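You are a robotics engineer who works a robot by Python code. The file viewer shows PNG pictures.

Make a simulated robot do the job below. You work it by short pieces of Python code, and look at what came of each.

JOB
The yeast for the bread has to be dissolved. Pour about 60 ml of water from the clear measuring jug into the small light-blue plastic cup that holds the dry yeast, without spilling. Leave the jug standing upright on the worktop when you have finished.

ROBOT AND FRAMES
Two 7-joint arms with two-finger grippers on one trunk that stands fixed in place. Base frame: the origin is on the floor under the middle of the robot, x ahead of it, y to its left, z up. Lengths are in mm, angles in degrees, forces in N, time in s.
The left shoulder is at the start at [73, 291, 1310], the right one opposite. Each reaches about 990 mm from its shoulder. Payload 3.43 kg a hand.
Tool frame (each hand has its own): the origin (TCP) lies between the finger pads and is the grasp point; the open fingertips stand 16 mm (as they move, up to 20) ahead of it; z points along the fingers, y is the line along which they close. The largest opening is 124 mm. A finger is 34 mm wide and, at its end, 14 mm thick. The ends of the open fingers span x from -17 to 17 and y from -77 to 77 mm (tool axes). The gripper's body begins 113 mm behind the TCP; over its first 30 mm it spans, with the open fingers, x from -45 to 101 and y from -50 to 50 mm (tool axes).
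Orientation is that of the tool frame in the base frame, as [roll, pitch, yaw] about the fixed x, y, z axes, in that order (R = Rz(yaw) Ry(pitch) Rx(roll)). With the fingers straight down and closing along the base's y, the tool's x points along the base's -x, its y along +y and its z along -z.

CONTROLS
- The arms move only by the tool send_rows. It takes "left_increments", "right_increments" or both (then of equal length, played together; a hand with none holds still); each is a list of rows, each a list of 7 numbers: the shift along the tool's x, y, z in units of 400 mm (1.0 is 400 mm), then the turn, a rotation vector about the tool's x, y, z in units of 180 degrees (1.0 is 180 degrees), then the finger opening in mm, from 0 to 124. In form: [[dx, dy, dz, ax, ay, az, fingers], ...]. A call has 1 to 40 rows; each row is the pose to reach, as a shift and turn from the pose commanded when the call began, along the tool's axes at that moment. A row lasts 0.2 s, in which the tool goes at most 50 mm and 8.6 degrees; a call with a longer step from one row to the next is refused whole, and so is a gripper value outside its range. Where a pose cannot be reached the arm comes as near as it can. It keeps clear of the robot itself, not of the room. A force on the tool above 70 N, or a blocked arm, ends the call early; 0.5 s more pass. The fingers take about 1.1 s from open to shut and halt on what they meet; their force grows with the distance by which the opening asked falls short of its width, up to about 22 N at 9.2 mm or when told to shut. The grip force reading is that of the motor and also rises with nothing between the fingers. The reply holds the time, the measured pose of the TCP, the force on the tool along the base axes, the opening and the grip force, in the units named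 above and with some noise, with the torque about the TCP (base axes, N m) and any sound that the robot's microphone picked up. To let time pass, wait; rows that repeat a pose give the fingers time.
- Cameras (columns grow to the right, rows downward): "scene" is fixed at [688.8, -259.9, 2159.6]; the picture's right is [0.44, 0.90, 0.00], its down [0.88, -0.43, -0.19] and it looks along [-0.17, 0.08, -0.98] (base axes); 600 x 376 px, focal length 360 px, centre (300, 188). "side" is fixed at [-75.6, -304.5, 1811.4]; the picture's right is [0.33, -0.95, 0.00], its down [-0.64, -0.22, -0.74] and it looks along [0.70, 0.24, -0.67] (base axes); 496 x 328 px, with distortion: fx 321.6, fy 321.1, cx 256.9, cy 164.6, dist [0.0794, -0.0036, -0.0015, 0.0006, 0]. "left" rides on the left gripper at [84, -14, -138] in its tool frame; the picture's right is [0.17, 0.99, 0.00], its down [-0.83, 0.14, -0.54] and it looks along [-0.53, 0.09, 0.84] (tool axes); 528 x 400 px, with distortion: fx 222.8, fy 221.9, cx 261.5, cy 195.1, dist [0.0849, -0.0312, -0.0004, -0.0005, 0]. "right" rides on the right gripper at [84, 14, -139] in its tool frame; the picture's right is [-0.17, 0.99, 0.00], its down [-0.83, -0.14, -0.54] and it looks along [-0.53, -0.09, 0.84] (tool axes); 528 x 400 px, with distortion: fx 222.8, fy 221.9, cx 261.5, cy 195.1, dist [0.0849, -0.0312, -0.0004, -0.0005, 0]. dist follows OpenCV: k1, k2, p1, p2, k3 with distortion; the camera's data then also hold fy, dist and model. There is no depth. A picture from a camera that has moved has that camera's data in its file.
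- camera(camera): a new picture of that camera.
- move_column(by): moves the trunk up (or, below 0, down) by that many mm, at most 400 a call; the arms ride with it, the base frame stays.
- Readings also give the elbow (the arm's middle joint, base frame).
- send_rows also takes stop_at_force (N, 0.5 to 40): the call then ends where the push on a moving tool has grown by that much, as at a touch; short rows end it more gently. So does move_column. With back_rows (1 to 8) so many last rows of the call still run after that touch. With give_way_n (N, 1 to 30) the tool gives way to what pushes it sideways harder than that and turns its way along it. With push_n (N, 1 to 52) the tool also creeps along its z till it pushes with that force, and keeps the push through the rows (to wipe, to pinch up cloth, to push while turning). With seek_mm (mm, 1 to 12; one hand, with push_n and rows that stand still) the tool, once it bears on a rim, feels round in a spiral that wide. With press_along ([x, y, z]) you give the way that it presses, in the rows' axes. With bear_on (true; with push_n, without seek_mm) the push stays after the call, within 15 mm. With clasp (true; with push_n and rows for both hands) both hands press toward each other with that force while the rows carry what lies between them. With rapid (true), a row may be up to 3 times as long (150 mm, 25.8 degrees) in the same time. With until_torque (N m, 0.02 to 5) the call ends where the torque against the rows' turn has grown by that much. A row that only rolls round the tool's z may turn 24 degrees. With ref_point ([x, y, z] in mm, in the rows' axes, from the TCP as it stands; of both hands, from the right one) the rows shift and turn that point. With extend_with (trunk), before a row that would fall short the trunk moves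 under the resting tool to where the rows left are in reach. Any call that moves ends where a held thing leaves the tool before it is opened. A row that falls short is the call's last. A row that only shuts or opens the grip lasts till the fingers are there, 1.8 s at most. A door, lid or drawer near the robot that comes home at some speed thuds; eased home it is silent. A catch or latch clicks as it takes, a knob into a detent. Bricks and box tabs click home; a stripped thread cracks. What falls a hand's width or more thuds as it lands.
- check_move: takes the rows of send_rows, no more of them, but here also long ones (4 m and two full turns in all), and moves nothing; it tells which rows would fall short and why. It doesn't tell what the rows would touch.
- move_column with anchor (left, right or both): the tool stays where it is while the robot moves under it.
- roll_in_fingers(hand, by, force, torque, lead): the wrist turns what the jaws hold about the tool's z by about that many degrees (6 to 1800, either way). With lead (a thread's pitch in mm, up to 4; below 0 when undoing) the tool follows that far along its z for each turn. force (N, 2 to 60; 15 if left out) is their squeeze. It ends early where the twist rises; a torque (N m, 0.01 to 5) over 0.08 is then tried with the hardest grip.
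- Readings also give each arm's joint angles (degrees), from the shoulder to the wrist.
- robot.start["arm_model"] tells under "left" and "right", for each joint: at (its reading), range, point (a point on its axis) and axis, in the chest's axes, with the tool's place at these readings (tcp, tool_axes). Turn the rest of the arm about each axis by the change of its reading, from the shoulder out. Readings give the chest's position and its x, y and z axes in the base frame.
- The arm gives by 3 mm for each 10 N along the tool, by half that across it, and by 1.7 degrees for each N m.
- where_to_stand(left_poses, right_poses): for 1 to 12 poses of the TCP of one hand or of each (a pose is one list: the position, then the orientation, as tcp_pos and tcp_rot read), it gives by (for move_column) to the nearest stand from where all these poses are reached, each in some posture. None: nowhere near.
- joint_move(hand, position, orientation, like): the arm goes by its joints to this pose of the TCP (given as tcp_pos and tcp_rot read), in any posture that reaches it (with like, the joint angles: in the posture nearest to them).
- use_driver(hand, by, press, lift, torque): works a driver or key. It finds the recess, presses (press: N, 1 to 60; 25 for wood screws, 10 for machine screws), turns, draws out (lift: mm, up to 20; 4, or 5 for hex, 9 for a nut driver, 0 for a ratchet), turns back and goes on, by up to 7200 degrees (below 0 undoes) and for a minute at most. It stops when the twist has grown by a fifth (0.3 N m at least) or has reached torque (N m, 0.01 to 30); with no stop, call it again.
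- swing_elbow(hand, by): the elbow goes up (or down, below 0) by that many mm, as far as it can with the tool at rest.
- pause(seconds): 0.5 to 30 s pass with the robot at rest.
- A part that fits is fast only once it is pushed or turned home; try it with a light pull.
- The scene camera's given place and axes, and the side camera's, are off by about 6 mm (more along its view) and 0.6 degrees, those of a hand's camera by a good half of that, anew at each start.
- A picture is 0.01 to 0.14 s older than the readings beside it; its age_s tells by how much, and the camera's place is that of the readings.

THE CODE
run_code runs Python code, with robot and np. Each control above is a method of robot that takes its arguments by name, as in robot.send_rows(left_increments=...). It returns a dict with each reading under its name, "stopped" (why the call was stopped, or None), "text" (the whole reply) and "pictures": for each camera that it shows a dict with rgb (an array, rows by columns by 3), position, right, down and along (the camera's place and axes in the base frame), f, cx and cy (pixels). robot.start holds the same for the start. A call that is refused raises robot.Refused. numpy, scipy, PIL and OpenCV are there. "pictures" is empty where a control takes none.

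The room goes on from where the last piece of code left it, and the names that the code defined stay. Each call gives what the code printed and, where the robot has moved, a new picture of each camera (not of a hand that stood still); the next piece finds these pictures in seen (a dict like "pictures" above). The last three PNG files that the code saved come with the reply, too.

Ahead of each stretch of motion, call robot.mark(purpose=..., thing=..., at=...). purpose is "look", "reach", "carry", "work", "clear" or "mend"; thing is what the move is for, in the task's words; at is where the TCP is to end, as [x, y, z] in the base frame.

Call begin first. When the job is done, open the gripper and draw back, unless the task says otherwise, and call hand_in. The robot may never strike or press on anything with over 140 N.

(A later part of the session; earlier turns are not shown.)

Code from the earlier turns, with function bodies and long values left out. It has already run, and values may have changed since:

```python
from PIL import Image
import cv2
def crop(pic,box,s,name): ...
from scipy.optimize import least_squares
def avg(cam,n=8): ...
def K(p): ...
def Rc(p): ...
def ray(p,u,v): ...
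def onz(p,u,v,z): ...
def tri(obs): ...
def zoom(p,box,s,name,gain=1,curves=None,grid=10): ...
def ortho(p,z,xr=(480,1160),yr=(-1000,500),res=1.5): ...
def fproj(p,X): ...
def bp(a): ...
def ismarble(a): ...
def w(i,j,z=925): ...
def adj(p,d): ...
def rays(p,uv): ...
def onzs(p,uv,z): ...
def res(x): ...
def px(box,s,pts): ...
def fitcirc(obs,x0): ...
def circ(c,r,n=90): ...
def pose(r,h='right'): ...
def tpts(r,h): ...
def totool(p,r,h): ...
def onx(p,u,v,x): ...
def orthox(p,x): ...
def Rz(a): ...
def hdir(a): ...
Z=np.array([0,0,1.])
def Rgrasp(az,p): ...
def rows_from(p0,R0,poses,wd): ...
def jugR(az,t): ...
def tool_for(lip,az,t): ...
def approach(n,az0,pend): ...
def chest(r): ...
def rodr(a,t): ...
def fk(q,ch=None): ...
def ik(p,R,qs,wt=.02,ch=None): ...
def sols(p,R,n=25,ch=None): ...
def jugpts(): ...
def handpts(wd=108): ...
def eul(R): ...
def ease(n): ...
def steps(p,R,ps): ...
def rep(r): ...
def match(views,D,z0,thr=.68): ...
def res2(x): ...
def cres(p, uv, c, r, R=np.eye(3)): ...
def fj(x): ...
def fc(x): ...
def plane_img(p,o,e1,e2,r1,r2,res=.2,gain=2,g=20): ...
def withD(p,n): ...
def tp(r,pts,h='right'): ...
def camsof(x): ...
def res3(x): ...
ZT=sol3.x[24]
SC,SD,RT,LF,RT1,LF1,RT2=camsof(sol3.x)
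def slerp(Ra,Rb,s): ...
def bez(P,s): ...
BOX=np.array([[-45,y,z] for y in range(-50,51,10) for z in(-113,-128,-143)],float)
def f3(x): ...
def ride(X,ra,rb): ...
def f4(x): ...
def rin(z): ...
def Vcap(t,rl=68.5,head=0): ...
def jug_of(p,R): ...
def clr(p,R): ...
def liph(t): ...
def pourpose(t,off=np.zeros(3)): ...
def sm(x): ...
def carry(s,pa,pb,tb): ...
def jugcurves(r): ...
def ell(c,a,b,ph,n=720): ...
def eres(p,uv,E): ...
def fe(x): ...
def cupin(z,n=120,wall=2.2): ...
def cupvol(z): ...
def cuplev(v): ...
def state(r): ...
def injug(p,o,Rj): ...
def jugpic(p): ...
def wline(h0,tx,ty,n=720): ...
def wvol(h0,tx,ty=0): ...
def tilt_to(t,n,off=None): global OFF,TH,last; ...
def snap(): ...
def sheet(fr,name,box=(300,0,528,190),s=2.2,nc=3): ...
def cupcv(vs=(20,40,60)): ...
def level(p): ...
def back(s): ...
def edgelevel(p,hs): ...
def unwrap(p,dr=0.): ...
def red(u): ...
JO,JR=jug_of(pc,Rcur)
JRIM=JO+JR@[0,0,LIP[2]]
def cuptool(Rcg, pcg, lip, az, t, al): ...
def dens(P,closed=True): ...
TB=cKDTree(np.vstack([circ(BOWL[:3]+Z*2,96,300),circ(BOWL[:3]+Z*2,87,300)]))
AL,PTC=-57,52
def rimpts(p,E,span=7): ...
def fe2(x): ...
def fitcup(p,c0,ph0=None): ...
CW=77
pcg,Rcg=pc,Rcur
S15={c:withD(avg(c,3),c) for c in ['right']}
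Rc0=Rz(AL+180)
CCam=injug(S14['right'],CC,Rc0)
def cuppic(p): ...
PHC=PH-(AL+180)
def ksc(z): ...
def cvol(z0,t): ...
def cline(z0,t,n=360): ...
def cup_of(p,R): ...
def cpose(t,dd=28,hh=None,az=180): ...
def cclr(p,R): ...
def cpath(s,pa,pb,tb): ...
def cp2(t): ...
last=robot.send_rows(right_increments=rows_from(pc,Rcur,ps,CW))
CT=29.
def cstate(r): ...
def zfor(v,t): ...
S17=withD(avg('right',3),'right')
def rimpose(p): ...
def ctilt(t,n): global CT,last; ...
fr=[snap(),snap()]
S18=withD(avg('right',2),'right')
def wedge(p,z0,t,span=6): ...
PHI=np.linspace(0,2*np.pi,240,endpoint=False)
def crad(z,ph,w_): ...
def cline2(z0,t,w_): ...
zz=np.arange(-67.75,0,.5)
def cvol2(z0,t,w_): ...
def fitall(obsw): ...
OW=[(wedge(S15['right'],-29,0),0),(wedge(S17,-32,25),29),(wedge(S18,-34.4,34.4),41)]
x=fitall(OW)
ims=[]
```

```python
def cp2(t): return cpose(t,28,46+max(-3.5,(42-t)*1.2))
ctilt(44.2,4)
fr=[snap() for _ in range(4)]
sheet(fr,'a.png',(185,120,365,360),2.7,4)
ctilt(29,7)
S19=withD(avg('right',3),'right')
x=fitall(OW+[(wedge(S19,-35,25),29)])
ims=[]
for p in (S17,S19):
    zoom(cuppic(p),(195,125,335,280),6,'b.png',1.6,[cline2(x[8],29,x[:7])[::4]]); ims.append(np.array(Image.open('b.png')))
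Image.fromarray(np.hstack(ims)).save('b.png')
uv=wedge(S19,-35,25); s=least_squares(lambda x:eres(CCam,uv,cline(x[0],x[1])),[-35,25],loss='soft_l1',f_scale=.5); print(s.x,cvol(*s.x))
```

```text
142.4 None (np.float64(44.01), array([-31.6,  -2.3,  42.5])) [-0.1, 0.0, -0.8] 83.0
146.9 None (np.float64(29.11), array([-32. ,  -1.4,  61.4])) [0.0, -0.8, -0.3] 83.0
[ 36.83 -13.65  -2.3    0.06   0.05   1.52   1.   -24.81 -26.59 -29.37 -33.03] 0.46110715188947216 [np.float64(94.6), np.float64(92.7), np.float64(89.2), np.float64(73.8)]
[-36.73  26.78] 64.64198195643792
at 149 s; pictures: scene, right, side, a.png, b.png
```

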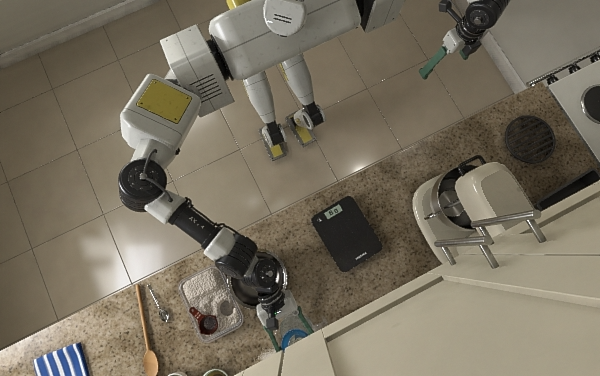

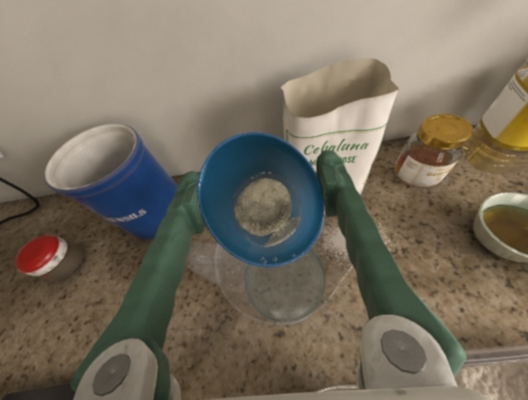

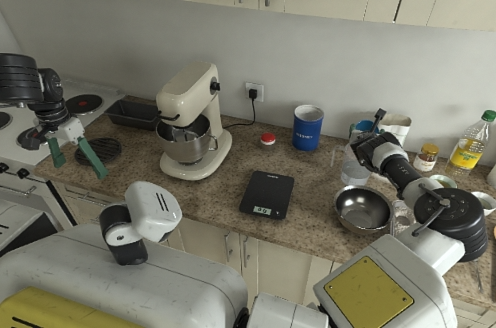

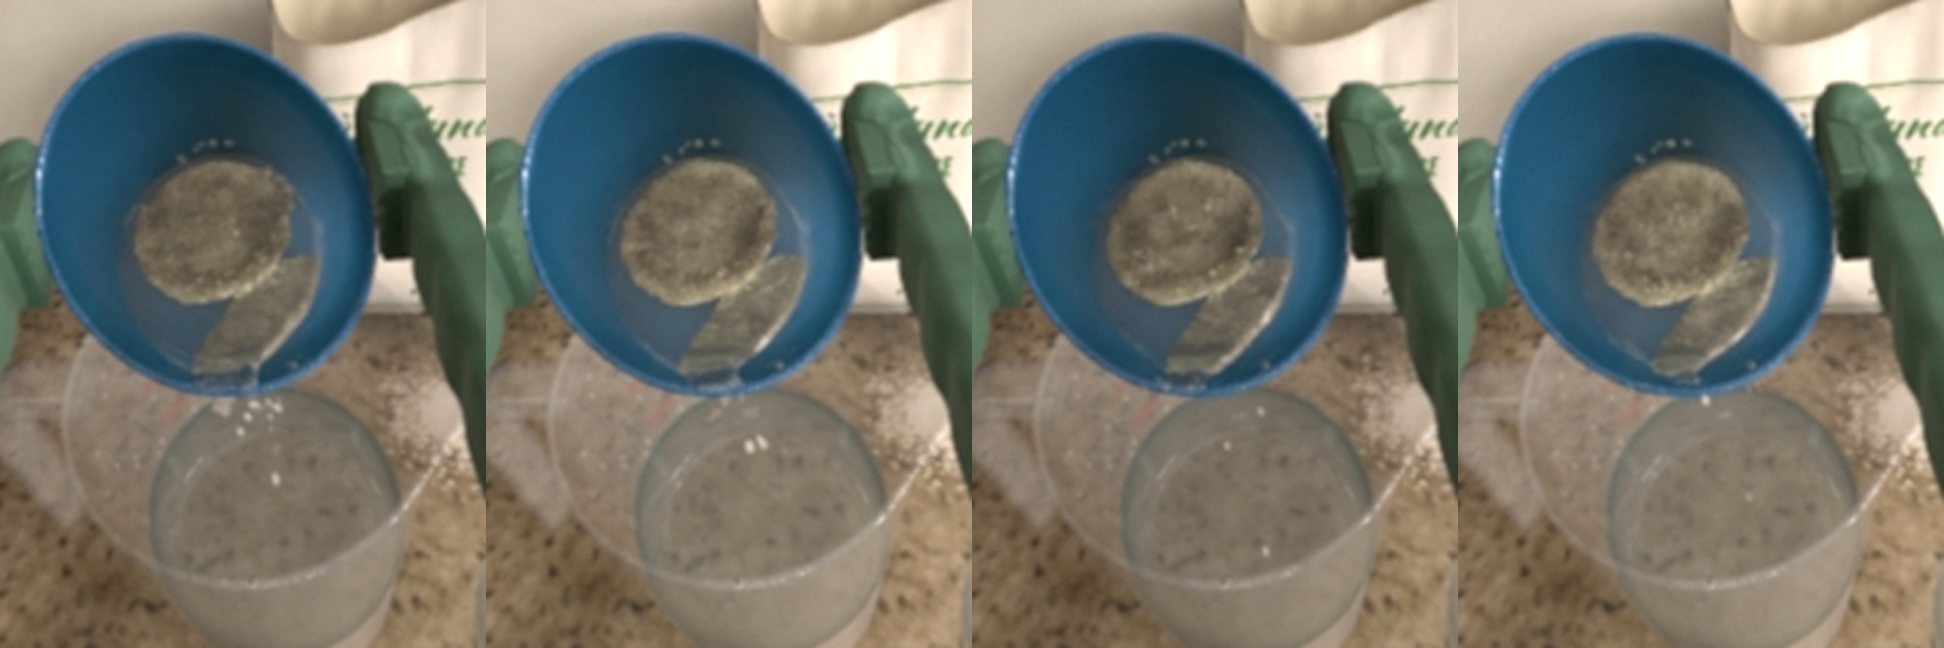

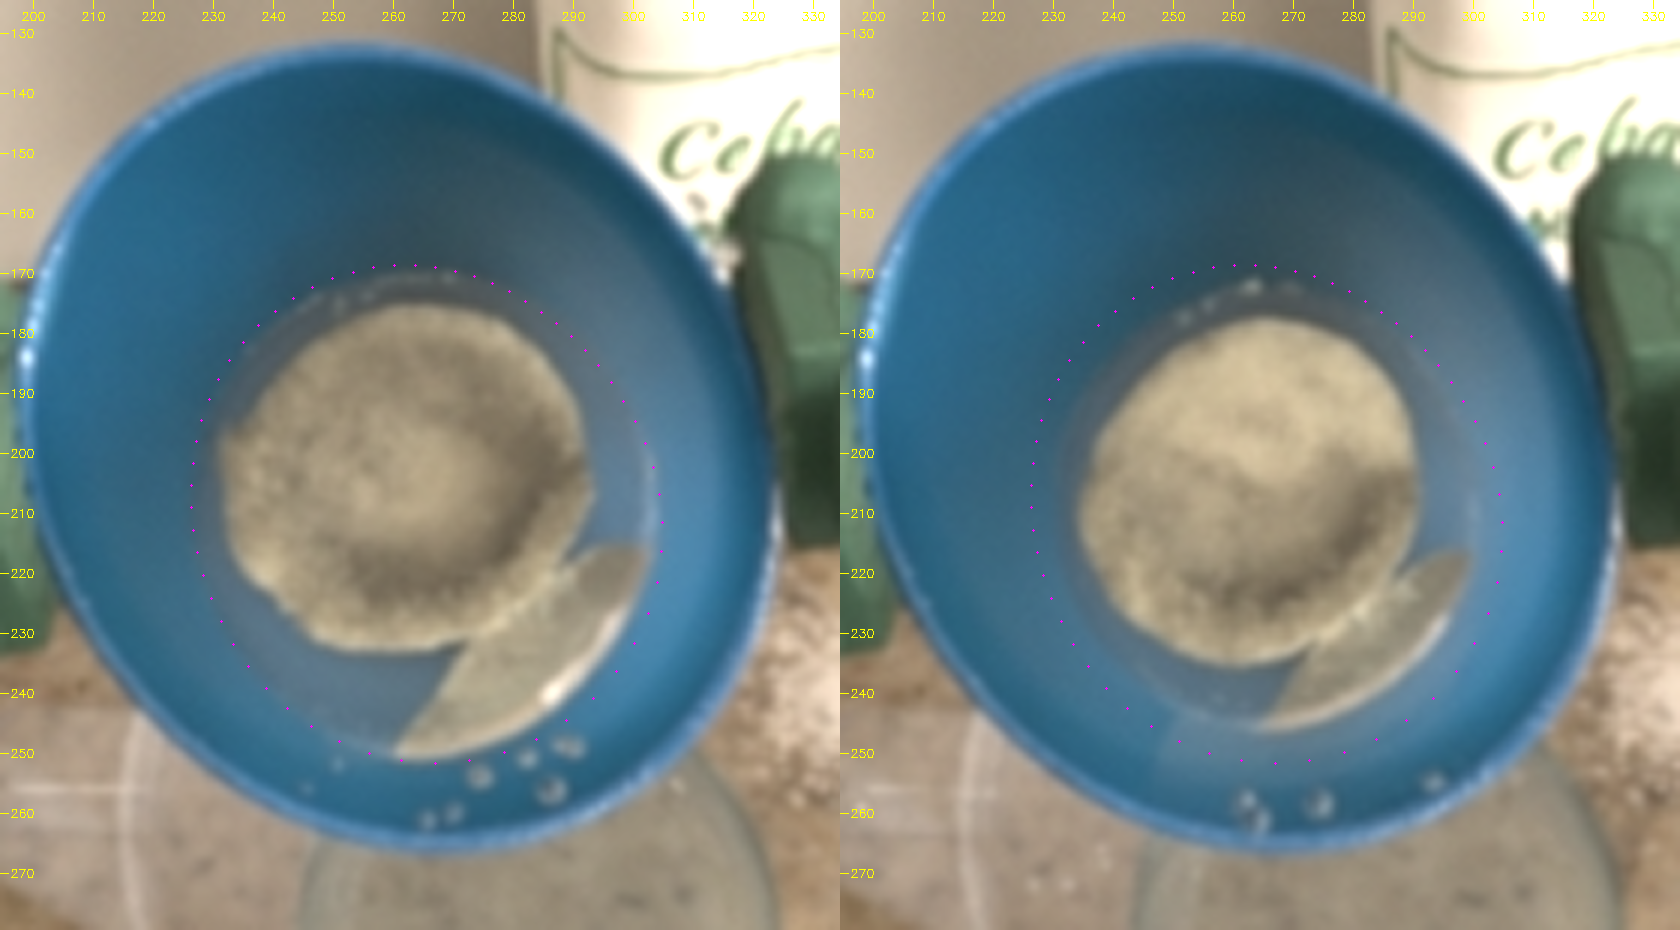

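```python
pc,Rcur=cp2(29); pe=pcg+Z*9
def cback(s):
    u=1-s; p=bez([pe,np.array([pe[0],pe[1]-4,1115]),np.array([758,-515,1155]),np.array([850,-400,1168]),pc],u)
    return p,jugR(AL+180+(0-AL)*sm((u-.08)/.7),29*sm((u-.35)/.65))@Rc0.T@Rcg
ps=[cback(s) for s in ease(26)]; cl=[cclr(*x) for x in ps]; print(steps(pc,Rcur,ps),cl)
rows=rows_from(pc,Rcur,ps,CW); chk=robot.check_move(right_increments=rows)['text']; print(chk)
if chk.startswith('every') and min(c[0] for c in cl)>14:
    robot.mark(purpose='mend',thing='small light-blue plastic cup',at=[round(float(v)) for v in pcg])
    last=robot.send_rows(right_increments=rows); rep(last); print(pcg,eul(Rcg))
    if last['stopped'] is None:
        pc,Rcur=pose(last); tgt=pcg-Z*1.5
        last=robot.send_rows(right_increments=rows_from(pc,Rcur,[(pc+(tgt-pc)*s,slerp(Rcur,Rcg,s)) for s in (.3,.55,.75,.9,1)],CW),stop_at_force=3); rep(last)
```

```text
(np.float64(18.903511631931803), np.float64(5.518031339673583)) [(20, 63, 142), (24, 66, 140), (29, 69, 135), (31, 73, 127), (29, 76, 119), (23, 80, 110), (26, 80, 103), (30, 78, 98), (35, 78, 94), (43, 78, 91), (56, 79, 88), (69, 81, 85), (83, 84, 81), (94, 87, 75), (104, 91, 69), (111, 94, 61), (117, 98, 51), (121, 102, 41), (124, 107, 31), (126, 112, 22), (128, 116, 18), (131, 118, 16), (136, 120, 11), (138, 120, 7), (139, 120, 5), (139, 120, 4)]
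every row is in reach
None {'time_s': 159.3, 'tcp_pos': [741.2, -553.6, 983.9], 'tcp_rot': [-179.8, -37.9, -56.9], 'ft_force': [-0.1, -0.2, -1.3], 'wrist_torque': [0.0, -0.01, -0.05], 'width': 83.0, 'gripper_force': 11.3, 'joint angles': [-32.9, 143.6, 48.7, 76.4, -71.5, -12.9, 4.1], 'elbow': [395.9, -499.7, 1325.7], "right joints allow a turn about the tool's z of": [170.0, -180.0], 'trunk travel left (down, up)': [-365.0, 226.0], 'chest position': [75.3, -0.7, 1221.9]}
[ 743.4 -553.8  975.6] [179.9, -37.80000000000001, -57.2]
stopped in row 5 (right hand): the force on the tool changed by as much as was asked; the commanded pose now lies on the row's line, as far along as the tool got {'time_s': 161.5, 'tcp_pos': [743.1, -552.1, 975.5], 'tcp_rot': [179.8, -37.4, -57.6], 'ft_force': [0.0, -0.3, -0.4], 'wrist_torque': [-0.04, 0.0, 0.0], 'width': 83.0, 'gripper_force': 11.7, 'joint angles': [-34.1, 144.6, 48.5, 74.7, -71.4, -12.1, 4.6], 'elbow': [404.4, -495.7, 1321.0], "right joints allow a turn about the tool's z of": [170.0, -180.0], 'trunk travel left (down, up)': [-365.0, 226.0], 'chest position': [75.1, -0.4, 1221.9], 'stopped in row 5 (right hand)': "the force on the tool changed by as much as was asked; the commanded pose now lies on the row's line, as far along as the tool got"}
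at 162 s; pictures: scene, right, side
```

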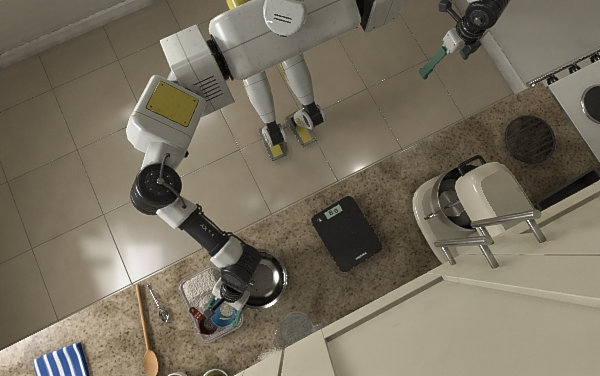

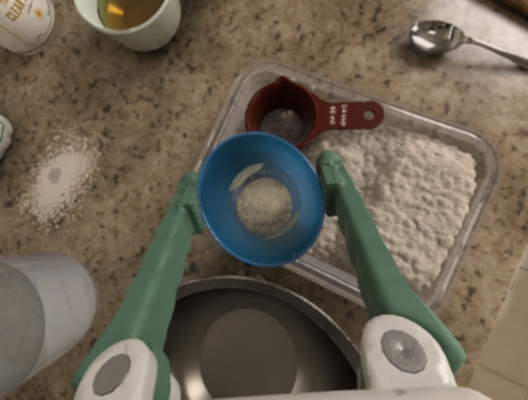

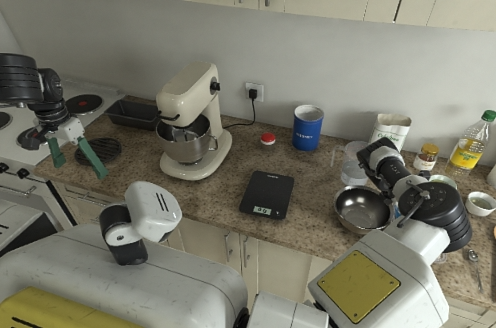

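```python
S20=withD(avg('right',3),'right')
uv=wedge(S20,-34,0); s=least_squares(lambda x:eres(CCam,uv,cline(x[0],x[1])),[-34,.1],loss='soft_l1',f_scale=.5); print(s.x,'removed',85.9-cvol(*s.x),np.abs(s.fun).mean())
zoom(cuppic(S20),(195,125,335,280),6,'a.png',1.4,[cline(*s.x,60)])
pc,Rcur=pose(last); pend=np.array([650,-470,1120.]); Rend=Rgrasp(-35,52)
n=12;ss=ease(n)
ps=[(pc,Rcur),(pc,Rcur)]+[(bez([pc,pc-45*Rcur[:,2]+Z*45,pend],s_),slerp(Rcur,Rend,sm((s_-.3)/.7))) for s_ in ss]
rows=rows_from(pc,Rcur,ps,[90,103]+[103]*n); chk=robot.check_move(right_increments=rows)['text']; print(chk)
print([round(TB.query(p+np.vstack([handpts(104),BOX])@R.T)[0].min()) for p,R in ps])
if chk.startswith('every') and 10<85.9-cvol(*s.x)<26:
    robot.mark(purpose='clear',thing='small light-blue plastic cup',at=[round(float(v)) for v in pend])
    last=robot.send_rows(right_increments=rows); rep(last)
    S21={c:withD(avg(c,3),c) for c in ['right','scene','side']}
    zoom(SC,(170,240,335,360),5.5,'b.png',1.2);zoom(S21['scene'],(170,240,335,360),5.5,'c.png',1.2)
    Image.fromarray(np.hstack([np.array(Image.open(f)) for f in('b.png','c.png')])).save('b.png')
    zoom(S21['right'],(0,0,528,330),3,'c.png',1,grid=0)
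```

```text
[-33.76   0.02] removed 16.5541324056026 0.7043223478912713
every row is in reach
[14, 14, 16, 18, 22, 25, 31, 46, 64, 86, 100, 110, 116, 120]
None {'time_s': 172.7, 'tcp_pos': [648.2, -471.1, 1119.8], 'tcp_rot': [180.0, -38.2, -34.8], 'ft_force': [0.2, -0.3, 0.8], 'wrist_torque': [0.03, 0.02, -0.02], 'width': 103.1, 'gripper_force': 0.0, 'joint angles': [-4.7, 136.1, 44.4, 110.2, -74.0, -6.7, 0.7], 'elbow': [286.9, -540.3, 1431.1], "right joints allow a turn about the tool's z of": [170.0, -170.0], 'trunk travel left (down, up)': [-365.0, 226.0], 'chest position': [73.3, 0.3, 1222.6]}
at 173 s; pictures: scene, right, side, a.png, b.png, c.png
```

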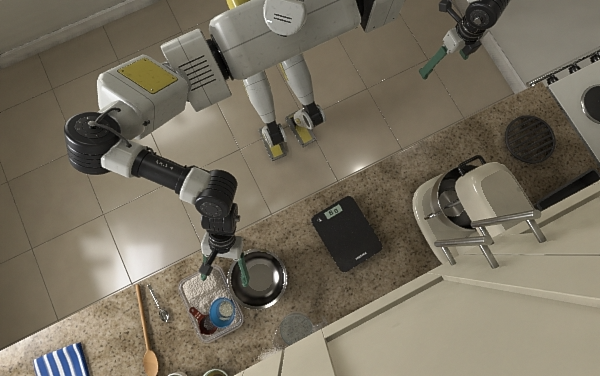

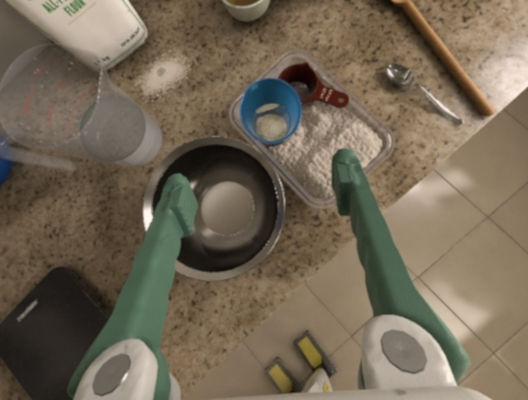

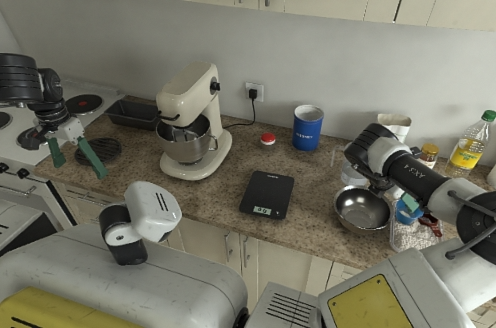

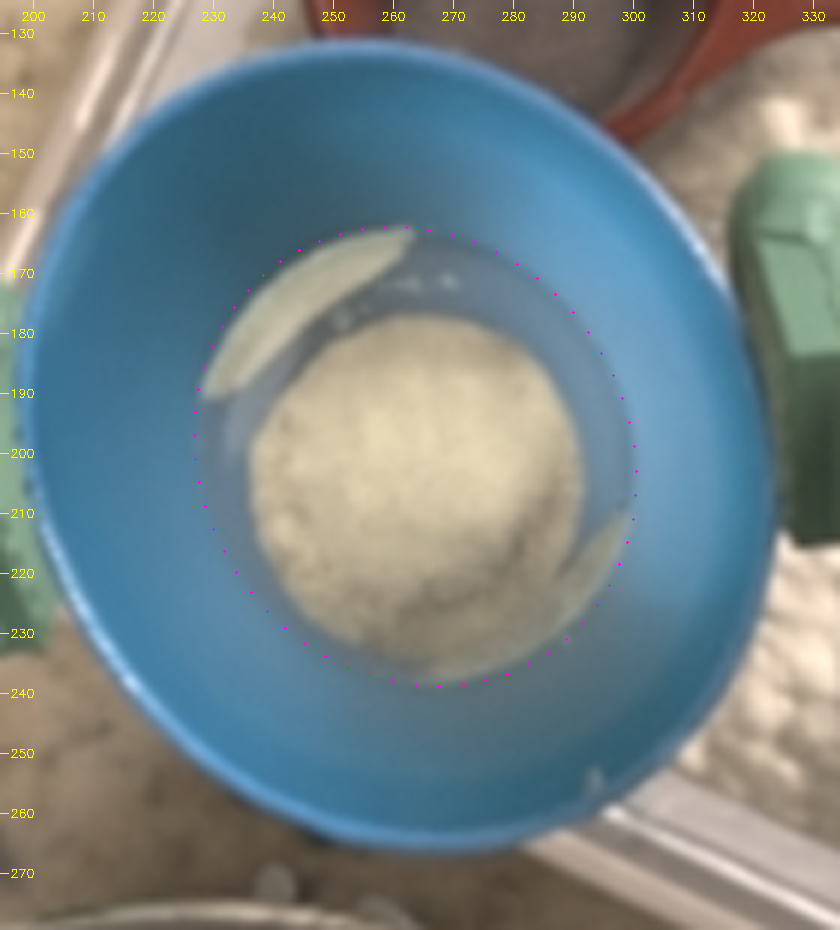

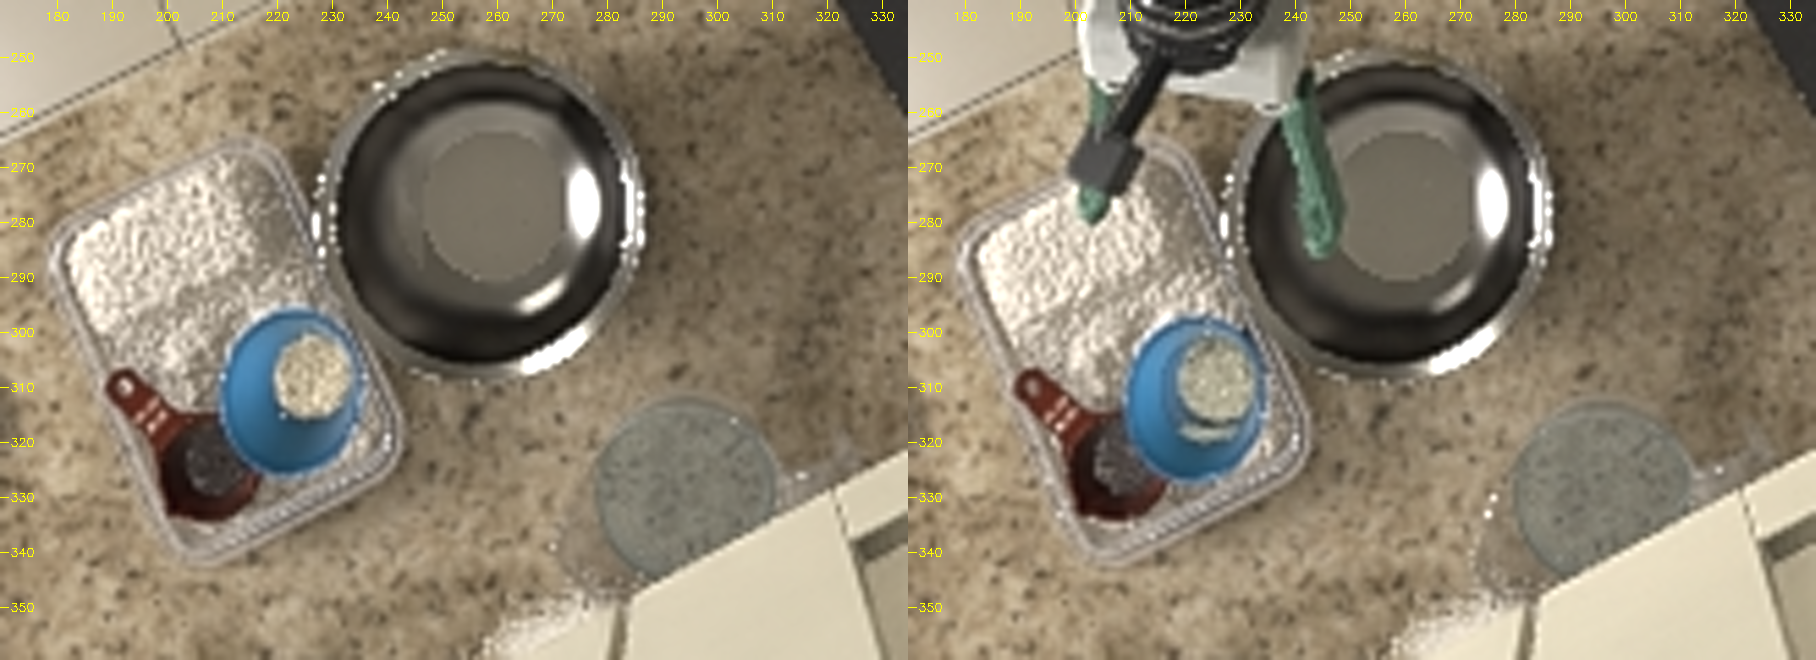

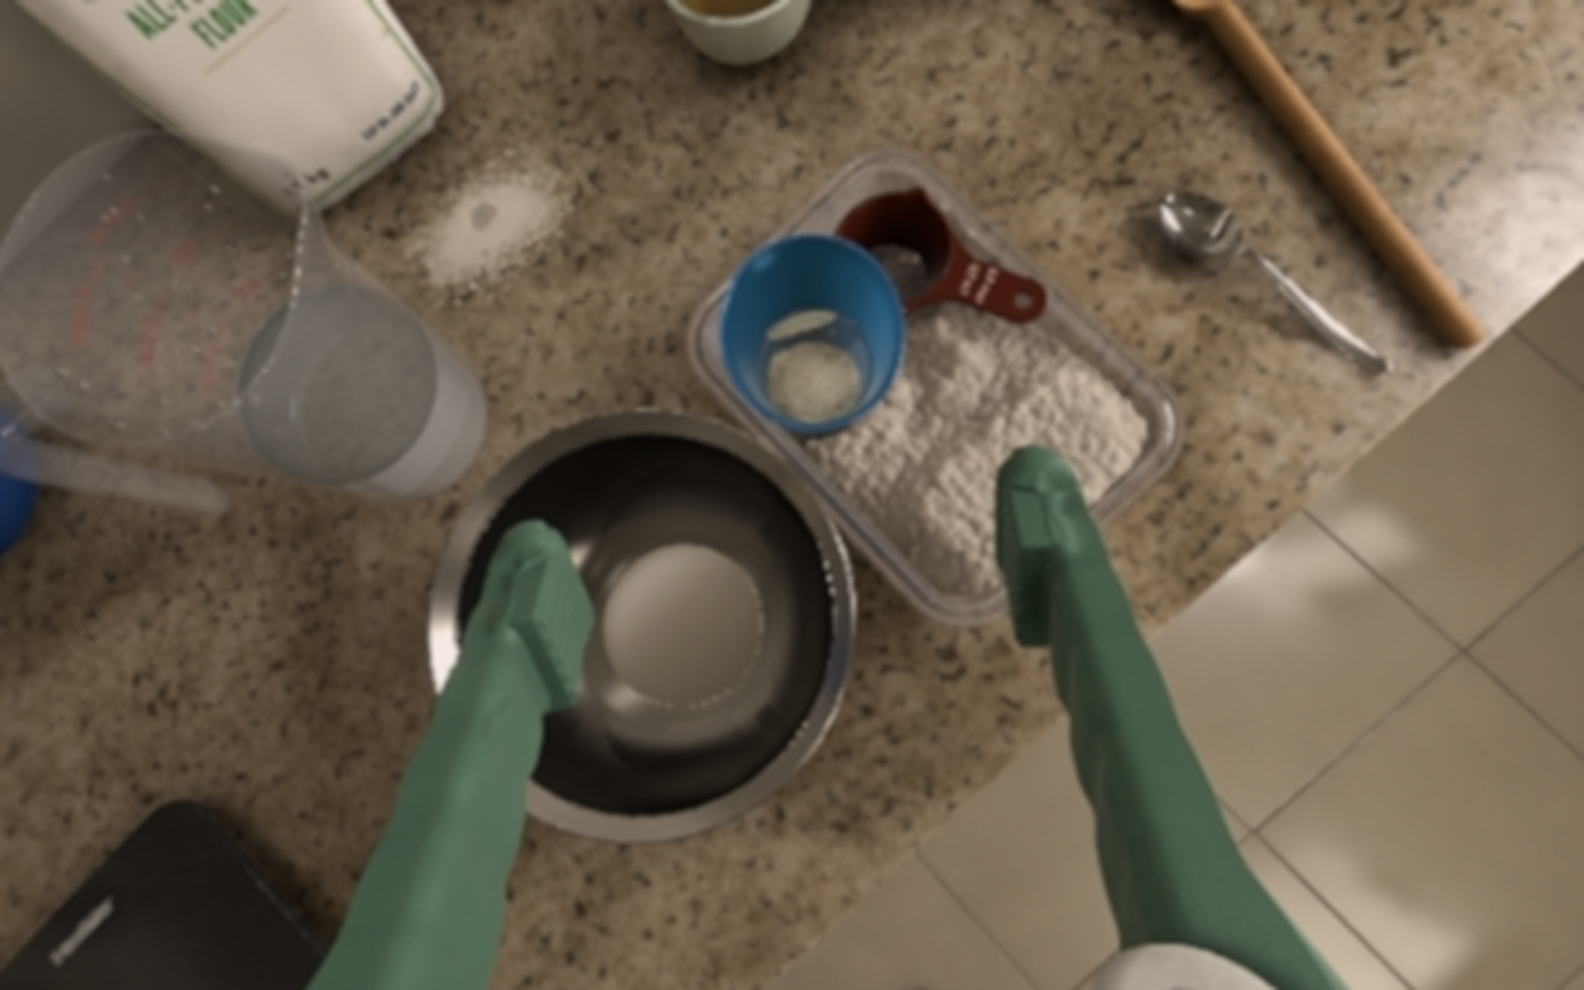

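Request:
hand_in()

```text
Handed in.
```

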